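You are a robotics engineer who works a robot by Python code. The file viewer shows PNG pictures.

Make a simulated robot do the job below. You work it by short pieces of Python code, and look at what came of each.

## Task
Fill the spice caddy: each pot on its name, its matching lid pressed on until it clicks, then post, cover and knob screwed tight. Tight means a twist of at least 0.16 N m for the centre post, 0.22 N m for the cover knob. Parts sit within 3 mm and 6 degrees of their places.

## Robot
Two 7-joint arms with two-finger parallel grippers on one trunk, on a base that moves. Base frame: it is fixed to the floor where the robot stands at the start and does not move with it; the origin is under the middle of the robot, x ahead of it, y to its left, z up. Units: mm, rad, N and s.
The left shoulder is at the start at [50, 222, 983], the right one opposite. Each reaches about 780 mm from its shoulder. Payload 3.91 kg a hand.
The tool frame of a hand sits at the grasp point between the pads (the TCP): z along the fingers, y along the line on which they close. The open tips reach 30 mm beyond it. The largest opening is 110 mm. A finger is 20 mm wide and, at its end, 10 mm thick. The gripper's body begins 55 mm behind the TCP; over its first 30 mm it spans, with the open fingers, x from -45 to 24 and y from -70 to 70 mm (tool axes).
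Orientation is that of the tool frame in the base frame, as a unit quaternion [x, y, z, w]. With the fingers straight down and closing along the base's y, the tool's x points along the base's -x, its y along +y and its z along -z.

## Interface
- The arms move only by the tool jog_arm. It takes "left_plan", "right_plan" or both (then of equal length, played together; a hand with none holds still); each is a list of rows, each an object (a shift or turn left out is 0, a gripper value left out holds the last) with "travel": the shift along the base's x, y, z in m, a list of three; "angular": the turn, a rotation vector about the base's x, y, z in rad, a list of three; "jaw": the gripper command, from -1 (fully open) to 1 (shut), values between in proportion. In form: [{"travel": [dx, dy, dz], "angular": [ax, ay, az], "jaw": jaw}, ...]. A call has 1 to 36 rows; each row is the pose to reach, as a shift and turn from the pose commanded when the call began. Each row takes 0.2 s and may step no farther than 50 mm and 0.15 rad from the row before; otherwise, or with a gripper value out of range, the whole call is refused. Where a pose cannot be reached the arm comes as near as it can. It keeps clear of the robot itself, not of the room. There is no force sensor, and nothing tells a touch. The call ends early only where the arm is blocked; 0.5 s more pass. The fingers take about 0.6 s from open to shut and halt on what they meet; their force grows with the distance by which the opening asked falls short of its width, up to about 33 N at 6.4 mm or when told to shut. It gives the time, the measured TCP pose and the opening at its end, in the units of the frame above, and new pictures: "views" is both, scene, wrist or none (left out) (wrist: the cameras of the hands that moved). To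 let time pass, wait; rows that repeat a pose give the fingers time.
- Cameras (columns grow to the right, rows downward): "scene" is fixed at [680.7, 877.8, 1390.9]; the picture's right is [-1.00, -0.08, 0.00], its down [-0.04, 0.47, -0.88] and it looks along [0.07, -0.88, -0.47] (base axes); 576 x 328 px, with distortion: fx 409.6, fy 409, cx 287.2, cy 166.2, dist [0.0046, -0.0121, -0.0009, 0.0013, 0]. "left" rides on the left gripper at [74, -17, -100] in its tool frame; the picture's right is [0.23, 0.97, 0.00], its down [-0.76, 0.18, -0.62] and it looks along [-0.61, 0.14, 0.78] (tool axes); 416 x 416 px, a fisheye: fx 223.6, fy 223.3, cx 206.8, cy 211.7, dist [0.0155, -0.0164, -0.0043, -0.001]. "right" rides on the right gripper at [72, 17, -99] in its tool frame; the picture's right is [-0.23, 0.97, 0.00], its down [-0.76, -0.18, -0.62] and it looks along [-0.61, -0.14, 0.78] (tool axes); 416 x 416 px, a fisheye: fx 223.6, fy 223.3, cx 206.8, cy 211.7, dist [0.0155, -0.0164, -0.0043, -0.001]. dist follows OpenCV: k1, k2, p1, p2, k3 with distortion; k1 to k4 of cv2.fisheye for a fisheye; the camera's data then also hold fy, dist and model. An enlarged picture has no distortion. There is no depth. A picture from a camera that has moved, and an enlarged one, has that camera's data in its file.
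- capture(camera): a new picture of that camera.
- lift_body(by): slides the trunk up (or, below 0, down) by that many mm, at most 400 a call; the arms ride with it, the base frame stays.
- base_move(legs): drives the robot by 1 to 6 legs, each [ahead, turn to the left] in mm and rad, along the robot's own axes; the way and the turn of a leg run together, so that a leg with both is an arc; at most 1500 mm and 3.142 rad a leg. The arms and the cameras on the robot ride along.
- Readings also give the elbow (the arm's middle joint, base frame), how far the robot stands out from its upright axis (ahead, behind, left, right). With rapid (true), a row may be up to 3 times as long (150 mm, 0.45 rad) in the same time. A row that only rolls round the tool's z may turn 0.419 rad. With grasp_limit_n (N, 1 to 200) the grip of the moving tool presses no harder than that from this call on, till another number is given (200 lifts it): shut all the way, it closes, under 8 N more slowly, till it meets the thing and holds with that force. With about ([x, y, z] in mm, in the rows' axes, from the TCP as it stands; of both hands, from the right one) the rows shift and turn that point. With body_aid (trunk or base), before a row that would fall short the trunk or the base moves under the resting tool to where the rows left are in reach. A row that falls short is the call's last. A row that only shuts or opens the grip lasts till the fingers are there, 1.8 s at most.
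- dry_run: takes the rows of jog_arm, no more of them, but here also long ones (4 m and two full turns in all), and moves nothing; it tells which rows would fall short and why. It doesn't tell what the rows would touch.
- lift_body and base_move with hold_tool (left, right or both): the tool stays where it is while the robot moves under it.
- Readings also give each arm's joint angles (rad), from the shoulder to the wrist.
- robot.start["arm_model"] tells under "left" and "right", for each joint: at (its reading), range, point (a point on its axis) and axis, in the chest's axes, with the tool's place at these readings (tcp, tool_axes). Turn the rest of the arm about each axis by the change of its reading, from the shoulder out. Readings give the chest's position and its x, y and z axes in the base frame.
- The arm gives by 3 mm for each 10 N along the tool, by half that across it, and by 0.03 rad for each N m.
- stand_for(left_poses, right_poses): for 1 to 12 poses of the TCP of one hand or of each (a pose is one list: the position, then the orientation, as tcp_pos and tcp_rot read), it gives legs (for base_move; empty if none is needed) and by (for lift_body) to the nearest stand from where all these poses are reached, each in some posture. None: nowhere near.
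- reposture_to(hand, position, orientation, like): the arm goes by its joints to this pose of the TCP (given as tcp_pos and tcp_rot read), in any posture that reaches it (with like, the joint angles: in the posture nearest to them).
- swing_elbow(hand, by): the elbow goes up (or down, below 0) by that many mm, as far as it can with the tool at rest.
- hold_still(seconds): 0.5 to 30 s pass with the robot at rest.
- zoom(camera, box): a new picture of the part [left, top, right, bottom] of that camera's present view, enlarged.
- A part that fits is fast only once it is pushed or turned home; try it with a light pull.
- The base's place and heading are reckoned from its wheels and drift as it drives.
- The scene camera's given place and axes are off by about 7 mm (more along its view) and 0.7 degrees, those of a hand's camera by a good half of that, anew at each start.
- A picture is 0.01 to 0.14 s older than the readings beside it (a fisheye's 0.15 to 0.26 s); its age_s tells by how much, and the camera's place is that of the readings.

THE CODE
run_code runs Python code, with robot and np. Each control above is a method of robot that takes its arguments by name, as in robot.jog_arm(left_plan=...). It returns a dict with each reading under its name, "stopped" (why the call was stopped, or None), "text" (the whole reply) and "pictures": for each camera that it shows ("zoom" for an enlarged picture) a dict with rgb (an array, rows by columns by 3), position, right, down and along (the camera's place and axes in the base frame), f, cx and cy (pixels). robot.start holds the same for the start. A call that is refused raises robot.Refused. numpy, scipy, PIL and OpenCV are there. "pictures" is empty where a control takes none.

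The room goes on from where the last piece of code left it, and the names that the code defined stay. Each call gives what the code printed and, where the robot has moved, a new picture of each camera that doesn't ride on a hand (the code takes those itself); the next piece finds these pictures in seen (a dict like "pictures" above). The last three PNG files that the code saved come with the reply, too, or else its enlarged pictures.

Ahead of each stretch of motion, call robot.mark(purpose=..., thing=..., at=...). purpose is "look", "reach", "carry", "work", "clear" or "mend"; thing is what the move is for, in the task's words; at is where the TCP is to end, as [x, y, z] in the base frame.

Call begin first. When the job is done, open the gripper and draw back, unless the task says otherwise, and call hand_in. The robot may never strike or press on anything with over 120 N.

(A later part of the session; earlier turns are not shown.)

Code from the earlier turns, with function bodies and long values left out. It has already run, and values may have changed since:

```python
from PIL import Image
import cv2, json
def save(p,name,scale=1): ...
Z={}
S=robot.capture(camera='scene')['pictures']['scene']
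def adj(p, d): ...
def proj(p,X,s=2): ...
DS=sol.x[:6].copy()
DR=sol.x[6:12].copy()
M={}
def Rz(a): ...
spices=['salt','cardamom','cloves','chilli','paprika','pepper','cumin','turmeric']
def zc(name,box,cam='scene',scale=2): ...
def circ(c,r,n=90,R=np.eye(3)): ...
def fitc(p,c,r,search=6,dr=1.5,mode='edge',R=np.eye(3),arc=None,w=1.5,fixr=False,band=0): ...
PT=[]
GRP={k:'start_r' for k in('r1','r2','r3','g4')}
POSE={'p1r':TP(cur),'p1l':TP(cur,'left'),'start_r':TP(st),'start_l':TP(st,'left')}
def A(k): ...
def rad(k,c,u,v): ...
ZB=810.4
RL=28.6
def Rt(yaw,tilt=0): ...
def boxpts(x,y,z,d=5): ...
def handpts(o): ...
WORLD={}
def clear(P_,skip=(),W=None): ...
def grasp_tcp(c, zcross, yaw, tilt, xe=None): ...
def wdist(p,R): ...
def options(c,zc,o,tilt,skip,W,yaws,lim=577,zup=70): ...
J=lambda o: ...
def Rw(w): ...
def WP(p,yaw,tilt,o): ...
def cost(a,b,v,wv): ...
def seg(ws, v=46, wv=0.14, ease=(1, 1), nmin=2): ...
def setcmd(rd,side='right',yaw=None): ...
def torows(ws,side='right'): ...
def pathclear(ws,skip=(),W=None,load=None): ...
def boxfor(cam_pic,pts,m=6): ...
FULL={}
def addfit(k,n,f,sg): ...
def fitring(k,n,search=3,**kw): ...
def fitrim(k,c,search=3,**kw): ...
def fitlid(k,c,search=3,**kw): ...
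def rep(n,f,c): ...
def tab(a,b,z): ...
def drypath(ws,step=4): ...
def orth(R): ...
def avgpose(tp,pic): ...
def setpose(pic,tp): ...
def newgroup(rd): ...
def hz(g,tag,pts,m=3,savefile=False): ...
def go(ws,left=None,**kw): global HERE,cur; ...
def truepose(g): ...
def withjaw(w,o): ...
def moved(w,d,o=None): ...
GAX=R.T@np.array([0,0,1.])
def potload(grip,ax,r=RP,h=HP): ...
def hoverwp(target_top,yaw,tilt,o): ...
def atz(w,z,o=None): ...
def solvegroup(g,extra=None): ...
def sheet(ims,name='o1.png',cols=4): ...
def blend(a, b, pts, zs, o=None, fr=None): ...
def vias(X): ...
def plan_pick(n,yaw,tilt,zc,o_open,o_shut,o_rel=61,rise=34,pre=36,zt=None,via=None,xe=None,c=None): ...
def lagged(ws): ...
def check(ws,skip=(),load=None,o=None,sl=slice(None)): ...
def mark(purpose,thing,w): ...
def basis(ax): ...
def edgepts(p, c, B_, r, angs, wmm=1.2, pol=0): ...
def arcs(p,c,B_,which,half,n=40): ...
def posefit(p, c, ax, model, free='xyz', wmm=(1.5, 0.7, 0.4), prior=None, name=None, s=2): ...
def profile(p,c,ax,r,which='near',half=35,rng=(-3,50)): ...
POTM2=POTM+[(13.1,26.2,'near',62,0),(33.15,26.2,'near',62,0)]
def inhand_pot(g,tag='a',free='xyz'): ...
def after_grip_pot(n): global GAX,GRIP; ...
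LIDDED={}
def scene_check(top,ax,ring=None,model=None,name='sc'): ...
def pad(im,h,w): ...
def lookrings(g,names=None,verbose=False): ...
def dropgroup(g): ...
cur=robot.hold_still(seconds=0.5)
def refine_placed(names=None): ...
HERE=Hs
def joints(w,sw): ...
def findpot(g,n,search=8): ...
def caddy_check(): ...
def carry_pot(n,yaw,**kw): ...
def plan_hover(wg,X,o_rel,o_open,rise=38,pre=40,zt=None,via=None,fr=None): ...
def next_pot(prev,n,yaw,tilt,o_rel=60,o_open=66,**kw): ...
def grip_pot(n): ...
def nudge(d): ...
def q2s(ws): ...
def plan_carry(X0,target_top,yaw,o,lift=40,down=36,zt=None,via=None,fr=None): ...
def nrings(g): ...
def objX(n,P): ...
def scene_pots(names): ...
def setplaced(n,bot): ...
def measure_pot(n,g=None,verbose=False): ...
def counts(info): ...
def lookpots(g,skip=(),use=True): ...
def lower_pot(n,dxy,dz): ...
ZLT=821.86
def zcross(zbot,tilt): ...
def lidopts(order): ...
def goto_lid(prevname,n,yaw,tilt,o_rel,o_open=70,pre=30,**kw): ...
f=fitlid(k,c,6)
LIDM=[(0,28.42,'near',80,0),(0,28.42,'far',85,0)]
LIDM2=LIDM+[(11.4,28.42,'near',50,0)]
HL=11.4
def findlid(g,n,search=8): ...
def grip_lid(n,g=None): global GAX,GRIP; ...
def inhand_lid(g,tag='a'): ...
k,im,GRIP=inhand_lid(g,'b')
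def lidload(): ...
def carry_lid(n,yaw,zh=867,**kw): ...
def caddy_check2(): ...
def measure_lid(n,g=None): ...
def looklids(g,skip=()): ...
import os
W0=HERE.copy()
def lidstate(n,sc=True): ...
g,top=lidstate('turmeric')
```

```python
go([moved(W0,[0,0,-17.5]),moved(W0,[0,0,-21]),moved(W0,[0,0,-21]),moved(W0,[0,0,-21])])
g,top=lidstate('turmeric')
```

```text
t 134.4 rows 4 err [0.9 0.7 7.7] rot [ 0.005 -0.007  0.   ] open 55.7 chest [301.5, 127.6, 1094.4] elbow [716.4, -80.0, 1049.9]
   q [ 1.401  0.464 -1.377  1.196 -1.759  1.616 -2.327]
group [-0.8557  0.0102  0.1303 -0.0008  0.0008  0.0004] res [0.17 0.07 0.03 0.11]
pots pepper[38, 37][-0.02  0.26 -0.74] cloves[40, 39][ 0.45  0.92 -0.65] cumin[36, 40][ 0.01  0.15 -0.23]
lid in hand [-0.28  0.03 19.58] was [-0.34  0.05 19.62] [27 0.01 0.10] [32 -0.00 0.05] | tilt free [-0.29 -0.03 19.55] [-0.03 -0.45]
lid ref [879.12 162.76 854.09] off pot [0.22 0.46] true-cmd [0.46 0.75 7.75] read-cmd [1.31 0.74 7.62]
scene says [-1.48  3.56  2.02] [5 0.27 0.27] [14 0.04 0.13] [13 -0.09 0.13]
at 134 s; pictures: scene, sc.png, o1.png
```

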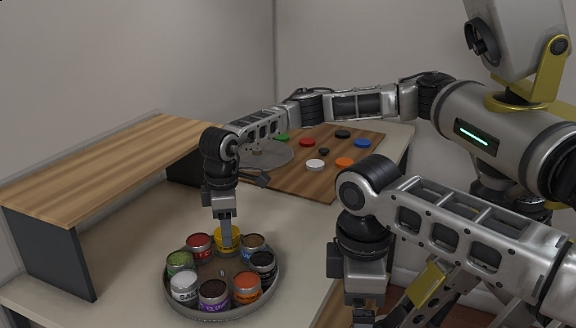

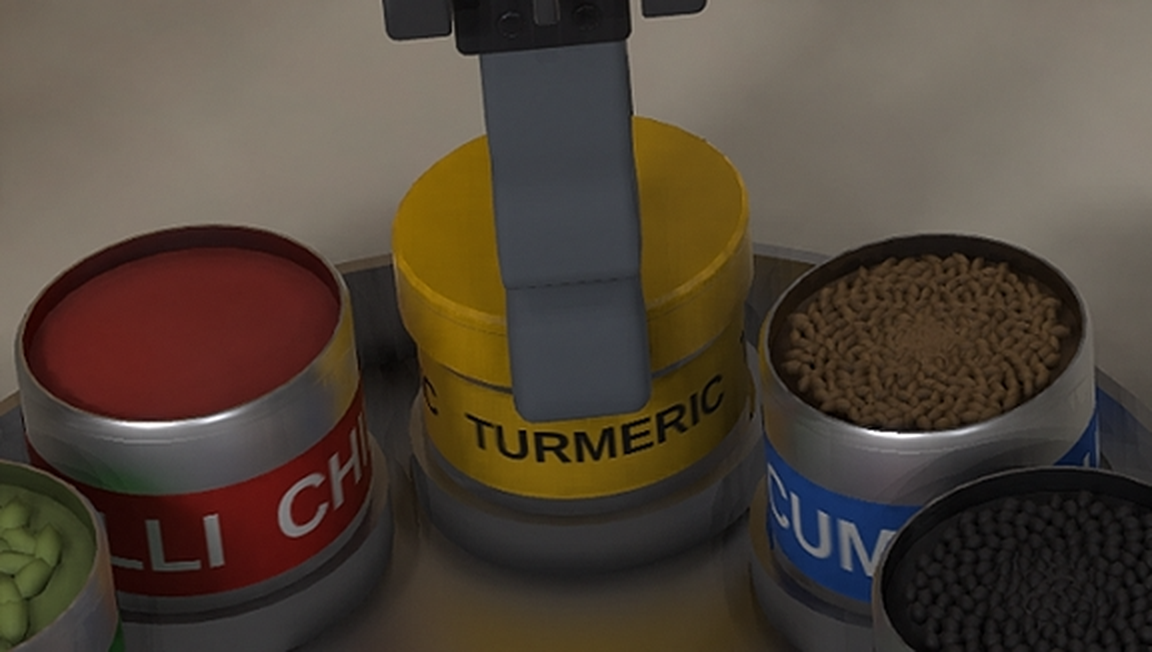

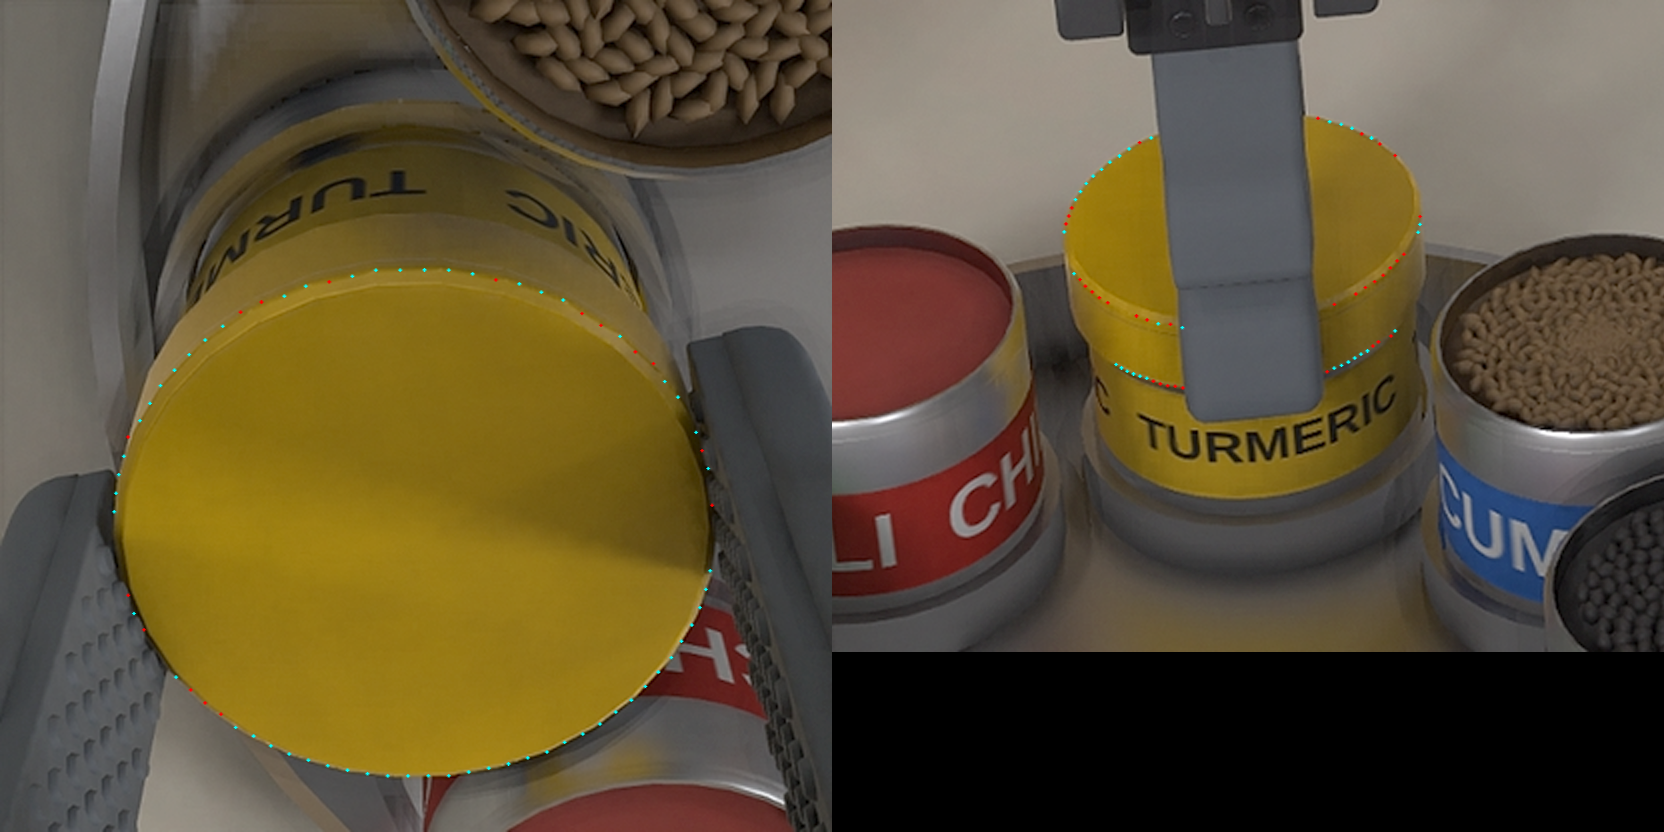

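```python
SC0=Z['sc'];bx=boxfor(adj(S,DS),np.vstack([circ(top+[0,0,10],36),circ(top-[0,0,52],36)]),2)
zc('sc0',bx)
go([moved(W0,[0,0,-14]),moved(W0,[0,0,-8.5]),moved(W0,[0,0,-8.5]),moved(W0,[0,0,-8.5])])
g,top=lidstate('turmeric')
zc('sc1',bx)
c2,_,info,_=posefit(A('sc0'),M['turmeric@'],[0,0,1.],POTM2[3:],'xyz',wmm=(1.2,.7,.4));print(c2,info)
Image.fromarray(np.hstack([cv2.resize(Z[k]['rgb'][:,170:410],None,fx=3,fy=3,interpolation=cv2.INTER_CUBIC) for k in('sc0','sc1')])).save('o2.png')
```

```text
t 135.3 rows 4 err [ 0.9  0.4 -2.1] rot [ 0.002 -0.002  0.   ] open 55.7 chest [302.8, 127.8, 1093.9] elbow [719.3, -82.5, 1055.5]
   q [ 1.41   0.466 -1.377  1.197 -1.751  1.628 -2.327]
group [-0.388  -0.245   0.7601 -0.0007  0.001   0.001 ] res [0.14 0.08 0.05 0.13]
pots pepper[33, 33][-0.05  0.3  -0.79] cloves[40, 39][ 0.46  1.03 -0.71] cumin[36, 37][-0.03  0.15 -0.33]
lid in hand [-0.22  0.08 19.62] was [-0.34  0.05 19.62] [20 0.04 0.12] [34 0.01 0.06] | tilt free [-0.39  0.   19.69] [ 0.49 -0.17]
lid ref [879.14 162.03 857.57] off pot [ 0.24 -0.27] true-cmd [ 0.66  0.01 -1.23] read-cmd [ 1.05  0.25 -1.99]
scene says [-0.83  2.12  1.07] [7 0.06 0.23] [11 -0.01 0.18] [14 -0.04 0.09]
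[879.55 159.84 849.08] [38 0.01 0.04]
at 135 s; pictures: scene, o1.png, sc1.png, o2.png
```

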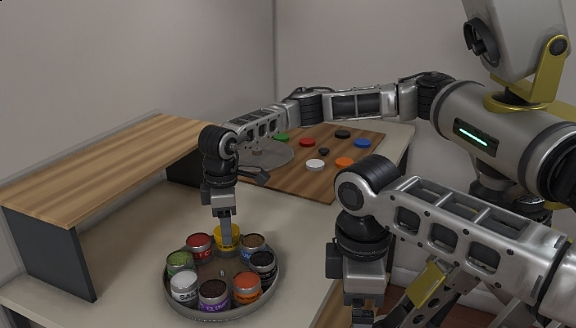

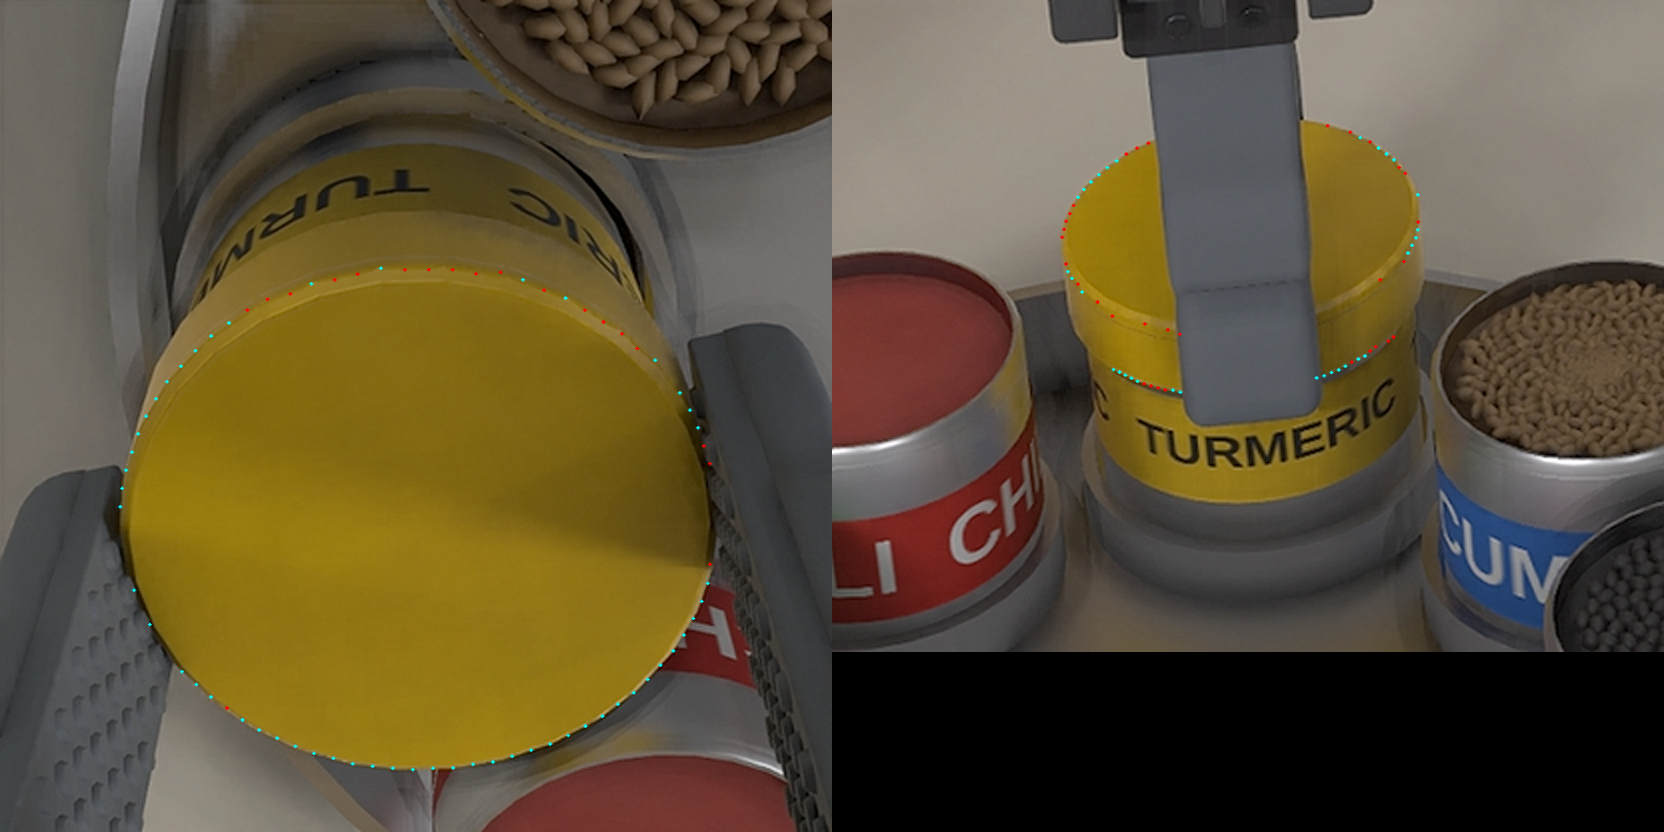

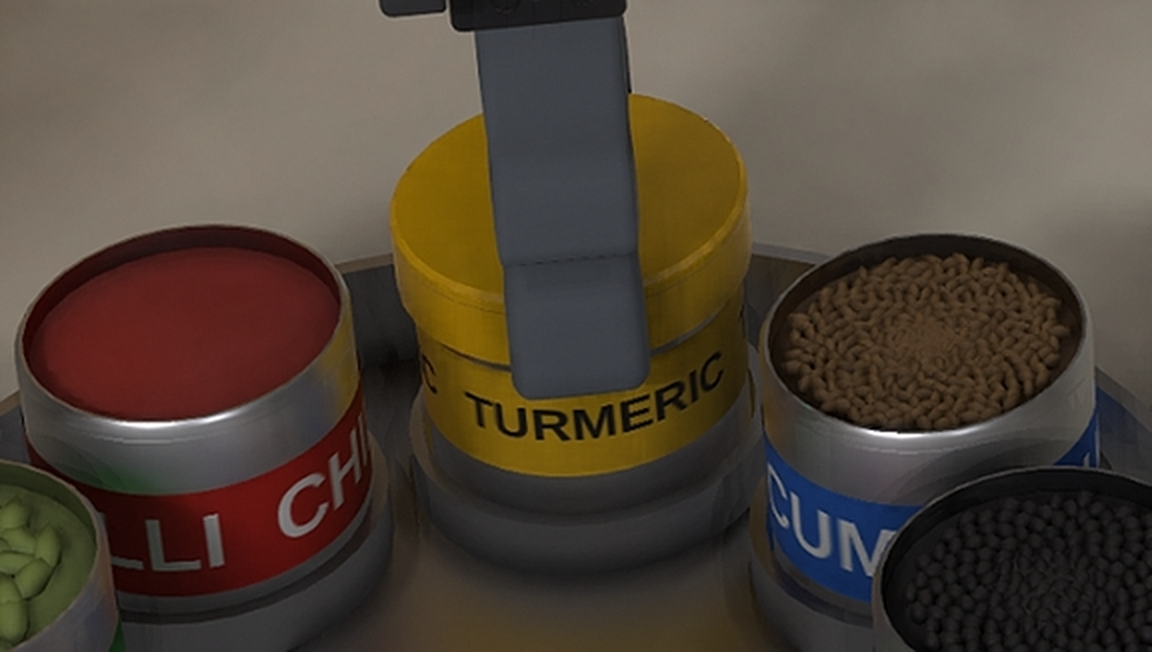

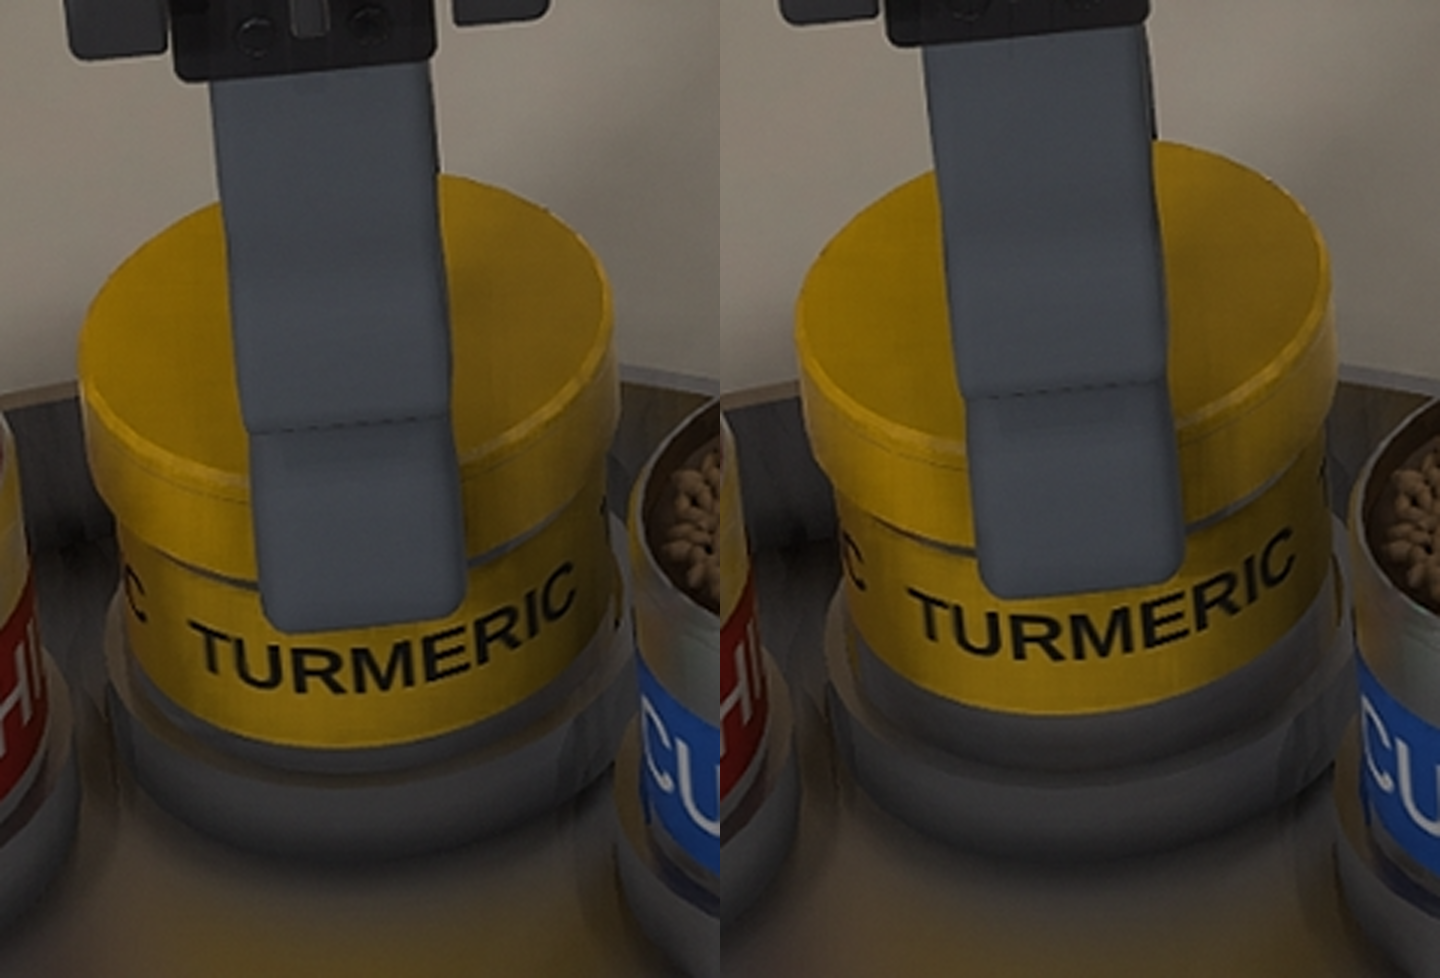

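```python
ZLS=854.2
def looklids(g,skip=()):
    ks=[]
    for n in LIDDED:
        if n in skip: continue
        c=M[n+'#'];uv=proj(adj(FULL[g],DR),c,1)[0]
        if not(5<uv[0]<411 and 5<uv[1]<280): continue
        ks.append((g+n+'#' if g+n+'#' in Z else hz(g,n+'#',circ(c,35)),n))
    for ps in(0,1):
        PT[:]=[o for o in PT if not(GRP.get(o[0])==g and o[1].endswith('#'))];good=[]
        for k,n in ks:
            c=M[n+'#'];f=fitc(A(k),c,28.4,search=(3,1)[ps],dr=(.6,.4)[ps],mode='edge')
            if f is None or f['inl']<.45: continue
            c2,_,info,_=posefit(A(k),f['c'],[0,0,1.],LIDM,'xyz',wmm=(.8,.5,.4));cnt=counts(info)
            if min(cnt)>=12 and sum(cnt)>=40 and abs(c2[2]-c[2])<(3,1.5)[ps]:
                PT.append((k,n+'#',*proj(A(k),c2,1)[0],.25));good.append('%s%s%s'%(n,cnt,c2-c))
        if ps==0 and good: solvegroup(g)
    if ks: print('lids',*good)
print(type(LIDDED),LIDDED)
W2=dict(WORLD);W2['turmeric']=(M['turmeric@'][:2],RL,ZLS+1)
for n in ['chilli','paprika','pepper','cumin']:
    print(n,'place',options(np.r_[M[n+'@'][:2],0],ZLS-9.8,64,0,(n,),W2,range(-150,61,10),zup=30))
    print(n,'pick',options(M['L'+n],ZB+1.6,70,0,('L'+n,),W2,range(-150,1,10)))
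```

```text
<class 'dict'> {}
chilli place [(-150, 570, np.float64(2.4), 'shelf'), (-140, 570, np.float64(13.0), 'shelf'), (-130, 570, np.float64(18.4), 'caddy'), (-120, 570, np.float64(13.9), 'turmeric'), (-110, 570, np.float64(7.1), 'turmeric'), (-100, 570, np.float64(0.1), 'turmeric'), (-90, 570, np.float64(-5.6), 'turmeric'), (-80, 570, np.float64(-8.9), 'turmeric'), (-70, 570, np.float64(-8.4), 'turmeric'), (-60, 570, np.float64(-8.1), 'turmeric'), (-50, 570, np.float64(-9.1), 'turmeric'), (-40, 570, np.float64(-7.2), 'turmeric'), (-30, 570, np.float64(-5.3), 'cardamom'), (-20, 570, np.float64(-4.3), 'cardamom'), (-10, 570, np.float64(-5.1), 'cardamom'), (0, 570, np.float64(-4.7), 'cardamom'), (10, 570, np.float64(-0.7), 'cardamom'), (20, 570, np.float64(5.4), 'cardamom'), (30, 570, np.float64(12.5), 'cardamom'), (40, 570, np.float64(16.6), 'shelf'), (50, 570, np.float64(18.4), 'caddy'), (60, 570, np.float64(13.9), 'turmeric')]
chilli pick [(-150, 462, np.float64(32.7), 'Lcardamom'), (-140, 462, np.float64(27.5), 'Lcardamom'), (-130, 462, np.float64(24.4), 'Lcardamom'), (-120, 462, np.float64(23.8), 'Lcardamom'), (-110, 462, np.float64(24.8), 'Lcardamom'), (-100, 462, np.float64(23.8), 'Lcardamom'), (-90, 462, np.float64(24.4), 'Lcardamom'), (-80, 462, np.float64(27.6), 'Lcardamom'), (-70, 462, np.float64(28.6), 'cover'), (-60, 462, np.float64(28.7), 'cover'), (-50, 462, np.float64(29.5), 'cover'), (-40, 462, np.float64(28.4), 'cover'), (-30, 462, np.float64(29.2), 'cover'), (-20, 462, np.float64(32.0), 'cover'), (-10, 462, np.float64(36.5), 'cover'), (0, 462, np.float64(38.5), 'knob')]
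paprika place [(-150, 531, np.float64(11.8), 'pepper'), (-140, 531, np.float64(18.4), 'caddy'), (-130, 531, np.float64(18.4), 'caddy'), (-120, 531, np.float64(16.9), 'cloves'), (-110, 531, np.float64(9.9), 'cloves'), (-100, 531, np.float64(3.1), 'cloves'), (-90, 531, np.float64(-2.4), 'cloves'), (-80, 531, np.float64(-5.2), 'cloves'), (-70, 531, np.float64(-4.5), 'cloves'), (-60, 531, np.float64(-4.3), 'cloves'), (-50, 531, np.float64(-5.3), 'cloves'), (-40, 531, np.float64(-4.1), 'pepper'), (-30, 531, np.float64(-5.3), 'pepper'), (-20, 531, np.float64(-4.1), 'pepper'), (-10, 531, np.float64(-4.9), 'pepper'), (0, 531, np.float64(-4.8), 'pepper'), (10, 531, np.float64(-1.2), 'pepper'), (20, 531, np.float64(4.8), 'pepper'), (30, 531, np.float64(11.8), 'pepper'), (40, 531, np.float64(18.4), 'caddy'), (50, 531, np.float64(18.4), 'caddy'), (60, 531, np.float64(16.9), 'cloves')]
paprika pick [(-150, 271, np.float64(23.0), 'knob'), (-140, 271, np.float64(24.2), 'knob'), (-130, 271, np.float64(23.8), 'knob'), (-120, 271, np.float64(23.3), 'knob'), (-110, 271, np.float64(19.8), 'Lsalt'), (-100, 271, np.float64(16.5), 'Lsalt'), (-90, 271, np.float64(15.8), 'Lsalt'), (-80, 271, np.float64(16.8), 'Lsalt'), (-70, 271, np.float64(15.8), 'Lsalt'), (-60, 271, np.float64(16.5), 'Lsalt'), (-50, 271, np.float64(19.8), 'Lsalt'), (-40, 271, np.float64(25.3), 'Lsalt'), (-30, 271, np.float64(32.1), 'Lsalt'), (-20, 271, np.float64(39.7), 'Lsalt'), (-10, 271, np.float64(44.7), 'knob'), (0, 271, np.float64(36.5), 'knob')]
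pepper place [(-150, 476, np.float64(-5.5), 'cumin'), (-140, 476, np.float64(-6.6), 'cumin'), (-130, 476, np.float64(-4.3), 'cumin'), (-120, 476, np.float64(0.9), 'cumin'), (-110, 476, np.float64(7.6), 'cumin'), (-100, 476, np.float64(14.7), 'cumin'), (-90, 476, np.float64(18.4), 'caddy'), (-80, 476, np.float64(18.4), 'caddy'), (-70, 476, np.float64(14.0), 'paprika'), (-60, 476, np.float64(6.8), 'paprika'), (-50, 476, np.float64(0.4), 'paprika'), (-40, 476, np.float64(-4.1), 'paprika'), (-30, 476, np.float64(-5.3), 'paprika'), (-20, 476, np.float64(-4.1), 'paprika'), (-10, 476, np.float64(-4.9), 'paprika'), (0, 476, np.float64(-4.8), 'paprika'), (10, 476, np.float64(-6.4), 'cumin'), (20, 476, np.float64(-5.7), 'cumin'), (30, 476, np.float64(-5.5), 'cumin'), (40, 476, np.float64(-6.6), 'cumin'), (50, 476, np.float64(-4.3), 'cumin'), (60, 476, np.float64(0.9), 'cumin')]
pepper pick [(-150, 462, np.float64(22.9), 'Lcumin'), (-140, 462, np.float64(24.0), 'Lcumin'), (-130, 462, np.float64(23.0), 'Lcumin'), (-120, 462, np.float64(23.4), 'Lcumin'), (-110, 462, np.float64(26.4), 'Lcumin'), (-100, 462, np.float64(31.4), 'Lcumin'), (-90, 462, np.float64(37.9), 'Lcumin'), (-80, 462, np.float64(45.3), 'Lcumin'), (-70, 462, np.float64(52.6), 'Lcumin'), (-60, 462, np.float64(58.8), 'Lcumin'), (-50, 462, np.float64(65.1), 'Lcumin'), (-40, 462, np.float64(59.9), 'Lcumin'), (-30, 462, np.float64(53.6), 'Lcumin'), (-20, 462, np.float64(46.6), 'Lcumin'), (-10, 462, np.float64(39.1), 'Lcumin'), (0, 462, np.float64(32.4), 'Lcumin')]
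cumin place [(-150, 465, np.float64(-5.5), 'pepper'), (-140, 465, np.float64(-6.6), 'pepper'), (-130, 465, np.float64(-6.3), 'turmeric'), (-120, 465, np.float64(-6.9), 'turmeric'), (-110, 465, np.float64(-6.0), 'turmeric'), (-100, 465, np.float64(-6.9), 'turmeric'), (-90, 465, np.float64(-6.3), 'turmeric'), (-80, 465, np.float64(-2.2), 'turmeric'), (-70, 465, np.float64(3.9), 'turmeric'), (-60, 465, np.float64(11.0), 'turmeric'), (-50, 465, np.float64(17.4), 'turmeric'), (-40, 465, np.float64(18.4), 'caddy'), (-30, 465, np.float64(15.9), 'pepper'), (-20, 465, np.float64(9.1), 'pepper'), (-10, 465, np.float64(2.2), 'pepper'), (0, 465, np.float64(-3.4), 'pepper'), (10, 465, np.float64(-6.4), 'pepper'), (20, 465, np.float64(-5.7), 'pepper'), (30, 465, np.float64(-5.5), 'pepper'), (40, 465, np.float64(-6.6), 'pepper'), (50, 465, np.float64(-6.3), 'turmeric'), (60, 465, np.float64(-6.9), 'turmeric')]
cumin pick [(-150, 371, np.float64(22.9), 'Lpepper'), (-140, 371, np.float64(24.0), 'Lpepper'), (-130, 371, np.float64(23.0), 'Lpepper'), (-120, 371, np.float64(23.4), 'Lpepper'), (-110, 371, np.float64(26.4), 'Lpepper'), (-100, 371, np.float64(31.4), 'Lpepper'), (-90, 371, np.float64(37.9), 'Lpepper'), (-80, 371, np.float64(45.3), 'Lpepper'), (-70, 371, np.float64(52.6), 'Lpepper'), (-60, 371, np.float64(58.8), 'Lpepper'), (-50, 371, np.float64(65.1), 'Lpepper'), (-40, 371, np.float64(59.9), 'Lpepper'), (-30, 371, np.float64(53.6), 'Lpepper'), (-20, 371, np.float64(46.6), 'Lpepper'), (-10, 371, np.float64(39.1), 'Lpepper'), (0, 371, np.float64(32.4), 'Lpepper')]
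at 135 s; pictures: none, as the robot has not moved
```

```python
def setdown(n,wseat):
    # wseat: commanded pose at which the lid is just home
    go([moved(wseat,[0,0,1.5]),moved(wseat,[0,0,-1.2]),moved(wseat,[0,0,-1.2])])
    g=newgroup(cur);lookpots(g,skip=(n,));looklids(g,skip=(n,))
    k,im,gr=inhand_lid(g);p,R=truepose(g);top=p+R@gr
    print('set down: lid ref',top,'off pot',(top-M[n+'@'])[:2],'true-cmd',p-HERE[:3])
    M[n+'#']=np.r_[top[:2],ZLS];LIDDED[n]=True;WORLD[n]=(top[:2].copy(),RL,ZLS+1);M[n+'@0']=M[n+'@'].copy();M[n+'@']=np.r_[top[:2],851.7]
    return top
top=setdown('turmeric',moved(W0,[0,0,-12.3]))
ok=abs(top[2]-ZLS)<1 and goto_lid('turmeric lid','chilli',-60,0,64)
print(ok)
if ok:
    g=newgroup(cur);c2,k,im=findlid(g,'chilli');save(FULL[g],'full.png',2);Image.fromarray(im).save('o1.png')
    zc('cd',[158,222,290,328])
```

```text
t 136.1 rows 3 err [ 0.7  0.5 -0.8] rot [ 0.002 -0.004  0.   ] open 55.7 chest [302.6, 127.7, 1094.0] elbow [721.2, -79.6, 1051.2]
   q [ 1.403  0.461 -1.379  1.192 -1.756  1.621 -2.327]
group [ 0.0523 -1.1584  1.5671 -0.0008  0.0017  0.0001] res [0.24 0.12 0.04 0.19]
pots pepper[34, 36][ 0.    0.23 -0.82] cloves[40, 39][ 0.34  0.81 -0.47] paprika[31, 26][ 0.16  1.23 -1.15] cumin[37, 40][-0.    0.26 -0.52]
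lid in hand [-0.19  0.07 19.54] was [-0.34  0.05 19.62] [19 0.01 0.14] [33 -0.00 0.04] | tilt free [-0.24  0.01 19.51] [ 0.43 -0.15]
set down: lid ref [879.26 162.68 855.05] off pot [0.36 0.38] true-cmd [0.8  0.68 1.17]
rows 24 clear (2.9, 'turmeric', 3) reach 333..506
every row is in reach
t 136.7 rows 1 err [ 1.1  0.6 -0.9] rot [ 0.002 -0.004  0.   ] open 64.6 chest [302.7, 127.8, 1093.9] elbow [722.6, -82.4, 1051.4]
   q [ 1.401  0.461 -1.381  1.194 -1.756  1.618 -2.327]
t 141.0 rows 21 err [ 2.6  0.7 -0.2] rot [0.001 0.002 0.007] open 70.2 chest [303.6, 129.4, 1093.2] elbow [448.0, -359.2, 1118.7]
   q [ 1.295  1.913 -1.522  1.471 -1.459  1.374 -2.204]
True
chilli lid seen [ 727.07 -410.09  821.83] d [ 0.01 -0.96 -0.04] [25 -0.06 0.10] [29 0.01 0.06] | plane fit [ 0.05 -0.95  0.  ] 28.45749441409259
at 141 s; pictures: scene, full.png, o1.png, cd.png
```

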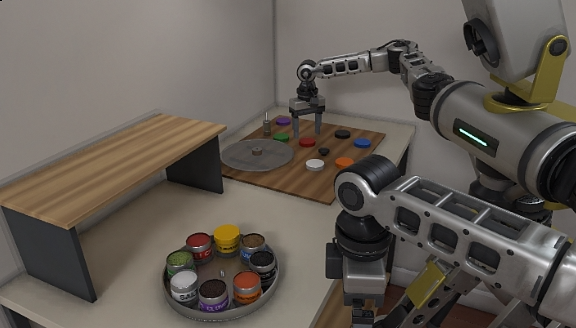

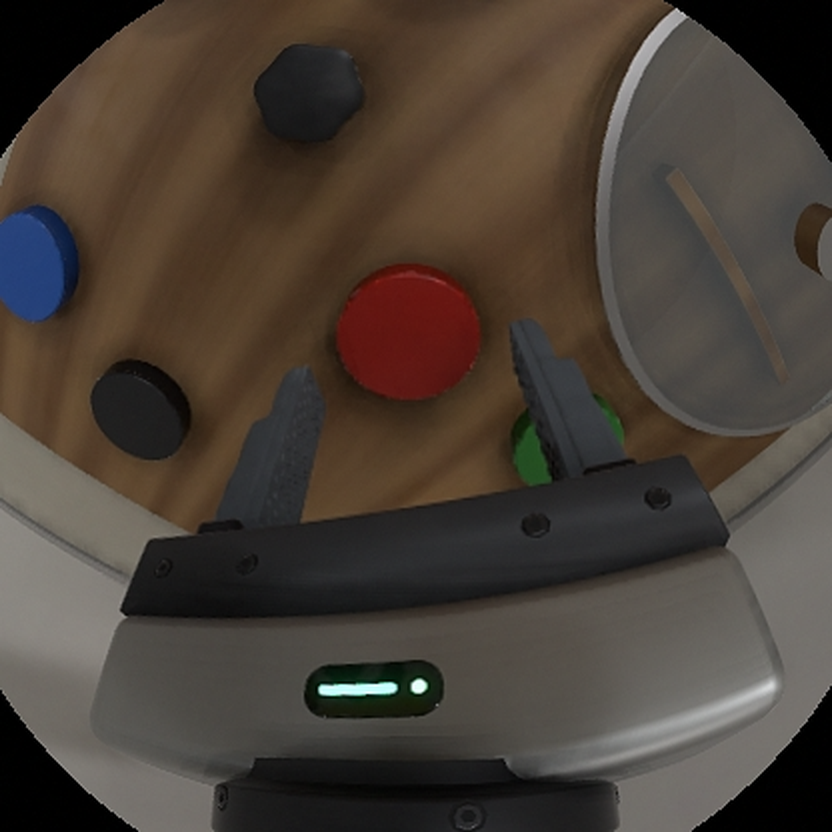

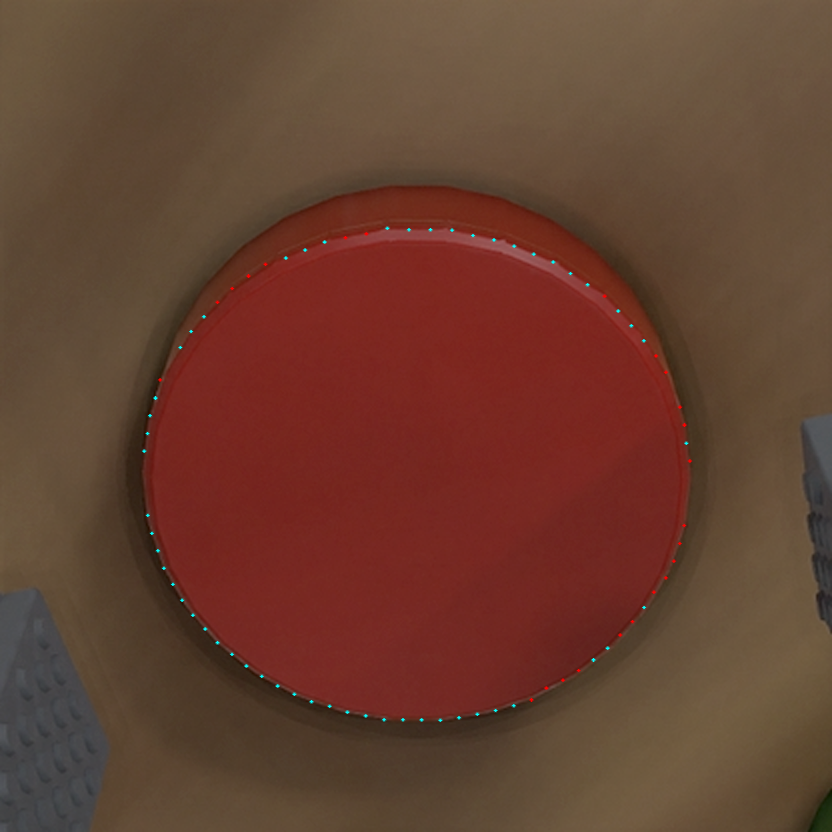

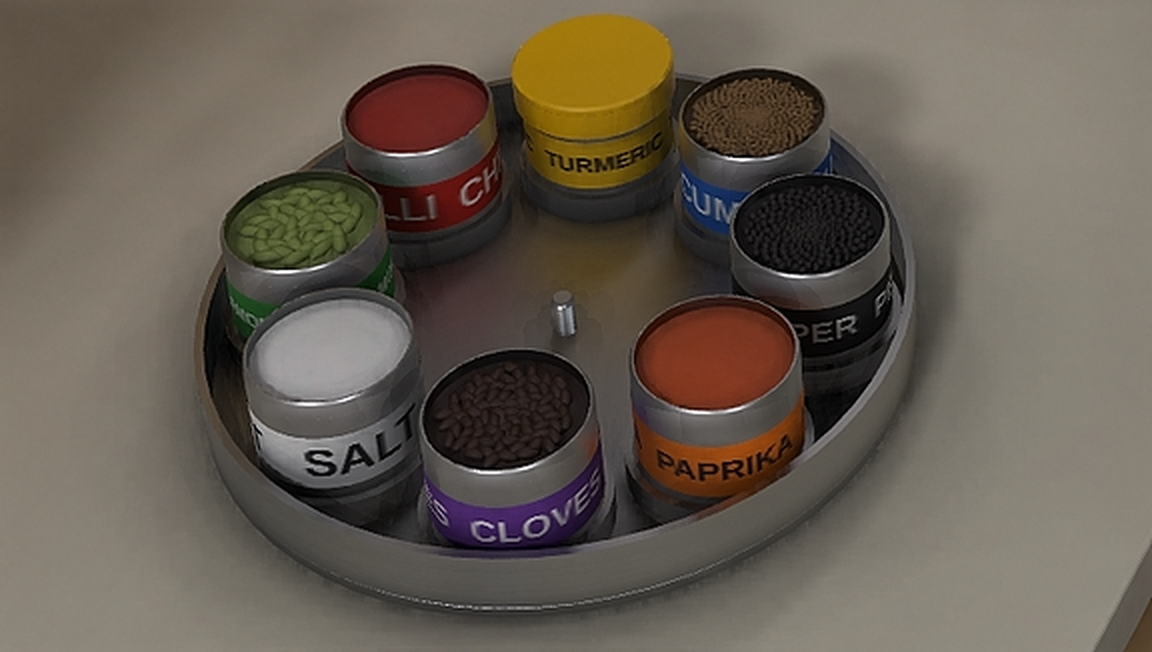

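```python
g=grip_lid('chilli',g)
print(g)
if g:
    r=carry_lid('chilli',30)
    print(r)
```

```text
chilli lid seen [ 727.09 -410.13  821.78] d [ 0.03 -1.   -0.08] [25 -0.02 0.10] [29 0.02 0.05] | plane fit [ 0.05 -0.96  0.  ] 28.447896269574173
descend [ -1.45  -0.87 -30.11]
t 142.1 rows 4 err [ 0.2  1.4 -1.1] rot [0.001 0.002 0.007] open 70.2 chest [303.6, 129.4, 1093.2] elbow [454.7, -357.0, 1117.2]
   q [ 1.272  1.895 -1.606  1.461 -1.438  1.269 -2.213]
t 142.7 rows 1 err [-0.   1.3 -1.1] rot [-0.002  0.001 -0.   ] open 55.3 chest [303.6, 129.3, 1093.2] elbow [454.7, -357.0, 1117.2]
   q [ 1.272  1.897 -1.604  1.461 -1.438  1.267 -2.203]
lid in hand [-0.78 -0.26 20.25] was [-0.24 -0.08 19.25] [22 -0.07 0.11] [28 0.00 0.07] | tilt free [-0.69 -0.16 20.07] [ 0.43 -0.1 ]
p48
rows 25 clear (4.8, 'turmeric', 50) reach 330..568
every row is in reach
caddy wall [-0.26  0.44] [8 -0.20 0.20] [25 0.00 0.13] pots moved [0.5 0.3 0.3 0.4 0.2 0.5 0.3 0.4]
t 147.8 rows 25 err [ 1.5 -0.5 -0.6] rot [ 0.    -0.     0.002] open 55.3 chest [302.3, 128.6, 1093.9] elbow [715.8, 0.7, 1072.3]
   q [ 1.48   0.194 -1.381  0.635 -1.763  1.6   -2.89 ]
group [-0.3557 -0.1326 -0.4567 -0.0002  0.0017  0.0004] res [0.16 0.15 0.11 0.06 0.16]
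pots pepper[39, 36][-0.26  0.18 -0.65] salt[40, 35][ 0.53  0.79 -0.71] cloves[40, 40][-0.04  1.01 -0.88] paprika[39, 36][-0.24  0.83 -0.9 ] cumin[40, 26][-0.23  0.22 -0.48]
group [-0.2579 -0.1812 -0.3295 -0.0007  0.0021  0.0008] res [0.18 0.21 0.08 0.04 0.09 0.53]
lids turmeric[38, 33][-0.2   0.45 -0.39]
group [-0.2573 -0.1802 -0.3296 -0.0007  0.0021  0.0008] res [0.18 0.21 0.08 0.04 0.09 0.52]
lid in hand [-0.84 -0.19 20.19] was [-0.78 -0.26 20.25] [24 -0.03 0.12] [29 0.00 0.05] | tilt free [-0.45  0.01 19.32] [ 0.89 -0.42]
own pot [0.19 0.03 0.  ] [32 0.01 0.04] [19 -0.01 0.05]
lid ref [936.01 189.55 866.63] off pot [ 1.19 -1.01] axis [ 0.12 -0.08] true-cmd [ 1.5  -0.81 -0.67]
scene says [-1.02 -0.25  0.  ] [8 0.00 0.05] [14 -0.10 0.11] [19 -0.03 0.06]
('p49', array([936.01, 189.55, 866.63]), array([934.99, 190.61, 851.7 ]))
at 148 s; pictures: scene, cd.png, sc.png, o1.png
```

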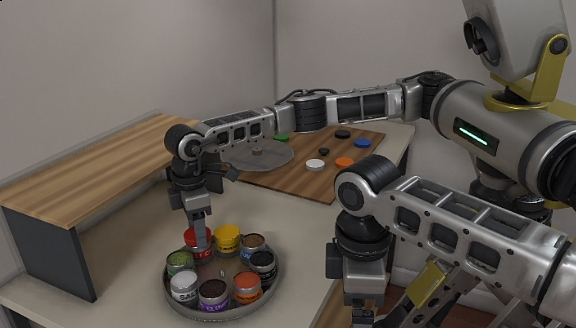

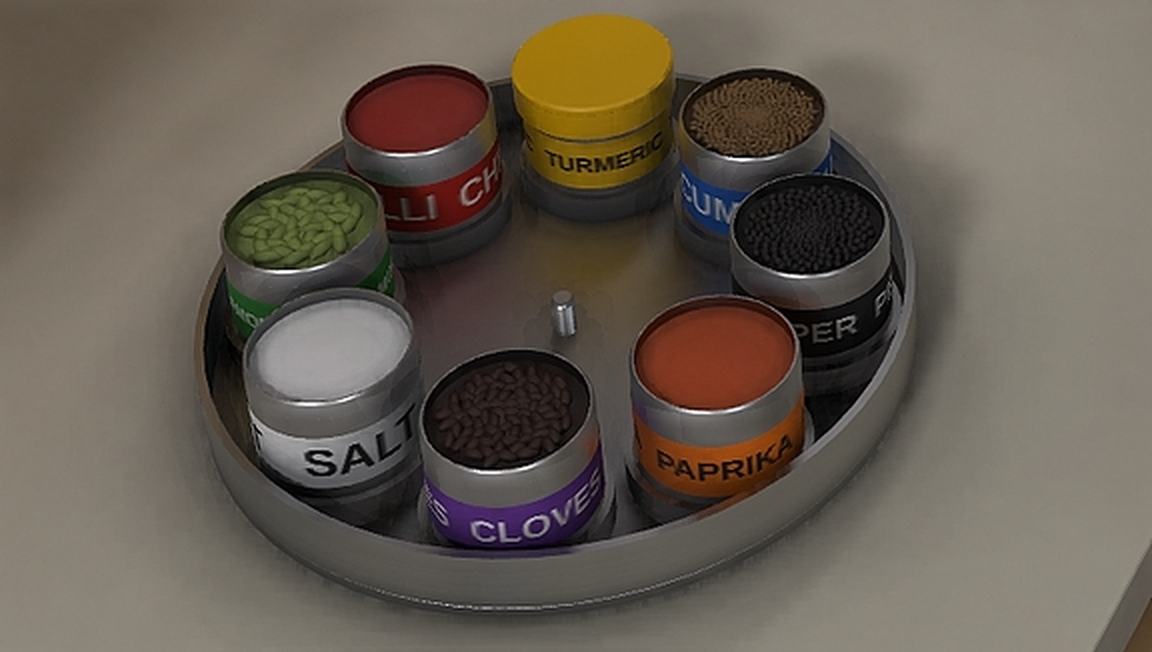

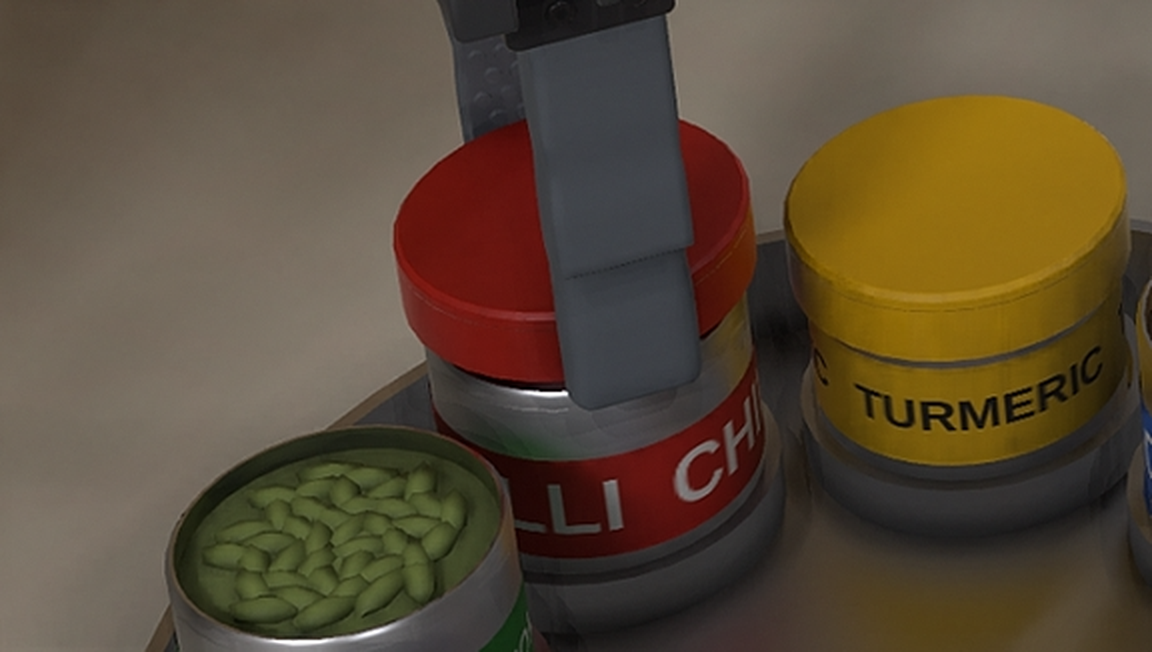

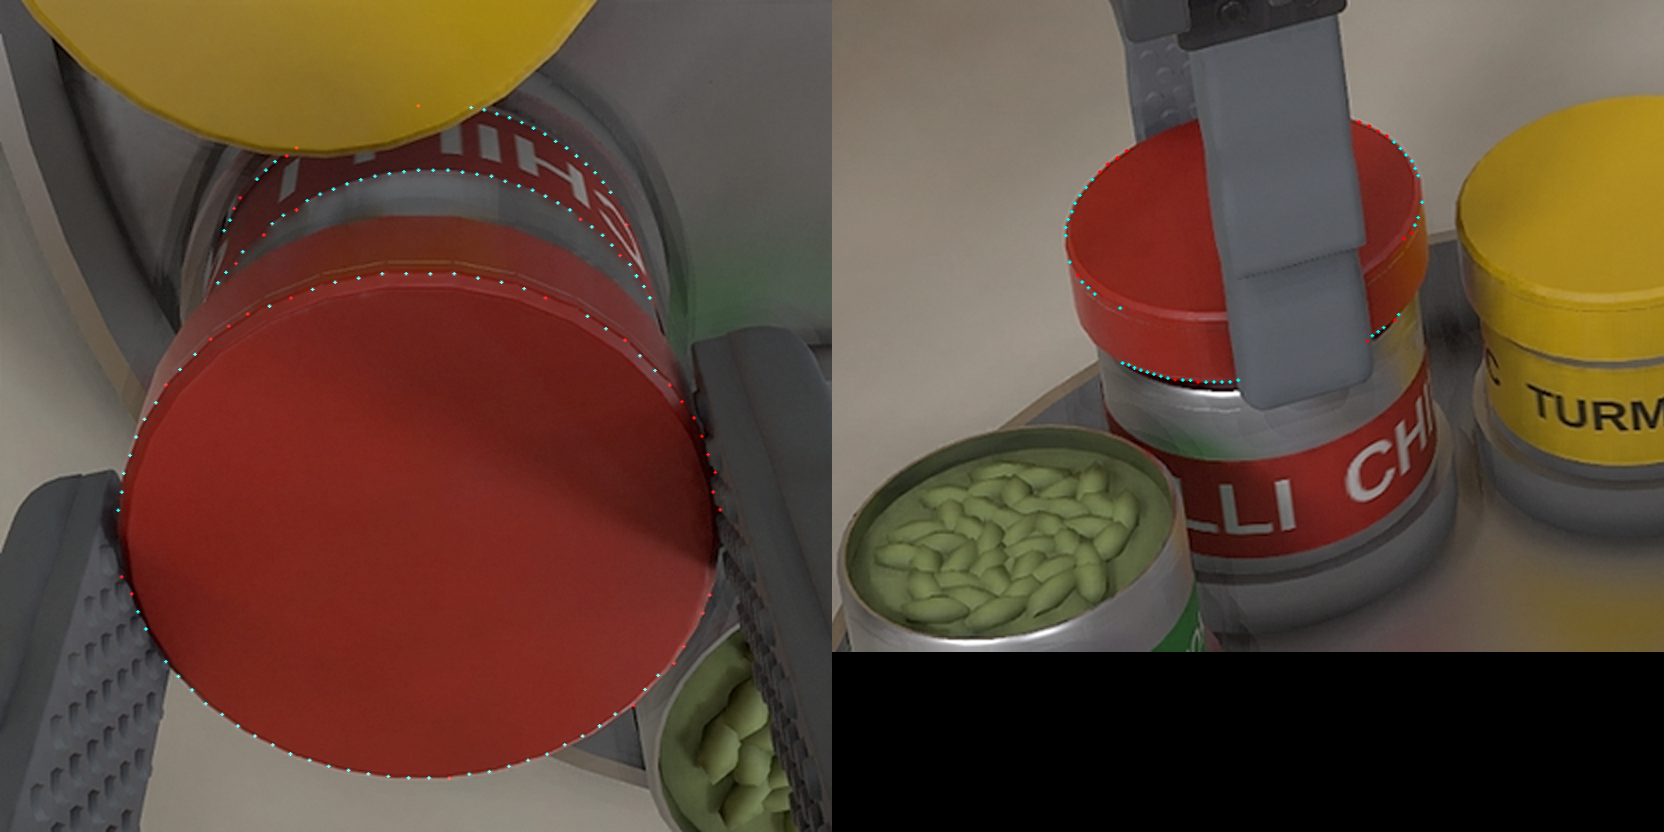

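```python
def lidpose(n):
    g=newgroup(cur);lookpots(g,skip=(n,));looklids(g,skip=(n,))
    k,im,gr=inhand_lid(g);p,R=truepose(g);top=p+R@gr
    print('lid ref',top,'off pot',(top-M[n+'@'])[:2],'true-cmd',p-HERE[:3]);return g,top,im,k
def press_lid(n,top,c2,force=9,gain=1.0):
    global WSEAT
    tgt=(M[n+'@'][:2]+c2[:2])/2;d=np.r_[(tgt-top[:2])*gain,0];dz=ZLS-top[2];WSEAT=moved(HERE,d+[0,0,dz]);w=lambda h:moved(WSEAT,[0,0,h])
    print('correction',d[:2],'dz',dz)
    mark('work',n+' lid',WSEAT);e0=np.array(cur['right_tcp_pos'])-HERE[:3]
    go([w(-dz-1),w(-dz-3),w(6.5),w(3.5)])
    e=np.array(cur['right_tcp_pos'])-HERE[:3]
    if e[2]-e0[2]>3.2: print('CAUGHT?');lidstate(n);return False
    go([w(0),w(-4.5),w(-force),w(-force),w(-force)])
    bx=boxfor(adj(S,DS),np.vstack([circ(M[n+'@']+[0,0,14],36),circ(M[n+'@']-[0,0,50],36)]),2);zc('sc0',bx)
    g,t1,im1,k1=lidpose(n)
    if abs(t1[2]-ZLS)>1.3: print('NOT HOME?');Image.fromarray(im1).save('o1.png');return False
    go([w(-2),w(3.8),w(3.8),w(3.8)]);zc('sc1',bx)
    g,t2,im2,k2=lidpose(n)
    Image.fromarray(np.hstack([im1,im2])).save('o1.png')
    Image.fromarray(np.hstack([cv2.resize(Z[k]['rgb'][:,150:430],None,fx=2.5,fy=2.5,interpolation=cv2.INTER_CUBIC) for k in('sc0','sc1')])).save('o2.png')
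    return True
print(press_lid('chilli',r[1],r[2]))
```

```text
correction [-1.12  1.04] dz -12.428282343095702
t 149.0 rows 4 err [ 1.6 -0.5 -0.7] rot [-0.001  0.002 -0.002] open 55.3 chest [302.4, 128.5, 1093.9] elbow [716.7, 3.9, 1070.4]
   q [ 1.466  0.187 -1.384  0.627 -1.766  1.587 -2.889]
t 150.0 rows 5 err [ 2.  -0.7  6. ] rot [-0.003 -0.005  0.   ] open 55.3 chest [301.4, 127.8, 1096.1] elbow [715.1, 6.1, 1063.4]
   q [ 1.457  0.185 -1.389  0.621 -1.772  1.573 -2.89 ]
group [-0.2337  0.1821  0.691   0.0003  0.001   0.001 ] res [0.14 0.13 0.1  0.04 0.16]
pots pepper[40, 30][-0.2   0.12 -0.48] salt[38, 20][ 0.62  0.89 -0.8 ] cloves[40, 40][-0.01  1.02 -0.82] paprika[36, 37][-0.24  0.85 -0.77] cumin[40, 21][-0.18  0.19 -0.33]
group [-0.1609  0.139   0.7989 -0.0002  0.0014  0.0013] res [0.16 0.19 0.08 0.03 0.09 0.51]
lids turmeric[37, 36][-0.17  0.46 -0.33]
lid in hand [-0.81 -0.06 20.21] was [-0.78 -0.26 20.25] [21 -0.04 0.13] [32 0.00 0.06] | tilt free [-0.54 -0.08 19.72] [ 0.31 -0.39]
lid ref [935.31 191.03 853.13] off pot [0.52 0.46] true-cmd [ 1.93 -0.41  7.22]
t 150.9 rows 4 err [ 1.5 -2.6 -2.5] rot [-0.003 -0.003  0.   ] open 55.3 chest [302.8, 129.4, 1096.1] elbow [716.0, 1.7, 1064.8]
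   q [ 1.464  0.192 -1.389  0.639 -1.768  1.581 -2.882]
group [-0.0861  0.4669 -0.1311  0.0001  0.0014  0.0009] res [0.15 0.14 0.1  0.08 0.17]
pots pepper[39, 36][-0.21  0.09 -0.45] salt[40, 20][ 0.48  0.6  -0.5 ] cloves[40, 40][-0.03  0.85 -0.68] paprika[37, 37][-0.19  0.81 -0.81] cumin[40, 21][-0.21  0.19 -0.38]
group [-0.0072  0.4303 -0.0252 -0.0004  0.0017  0.0013] res [0.17 0.21 0.08 0.07 0.09 0.54]
lids turmeric[40, 33][-0.19  0.45 -0.35]
lid in hand [-0.81 -0.12 20.1 ] was [-0.78 -0.26 20.25] [24 -0.02 0.11] [27 -0.00 0.06] | tilt free [-0.54 -0.08 19.59] [ 0.47 -0.43]
lid ref [935.3  190.95 856.68] off pot [0.5  0.38] true-cmd [ 1.93 -0.41 -2.13]
True
at 151 s; pictures: scene, sc1.png, o1.png, o2.png
```

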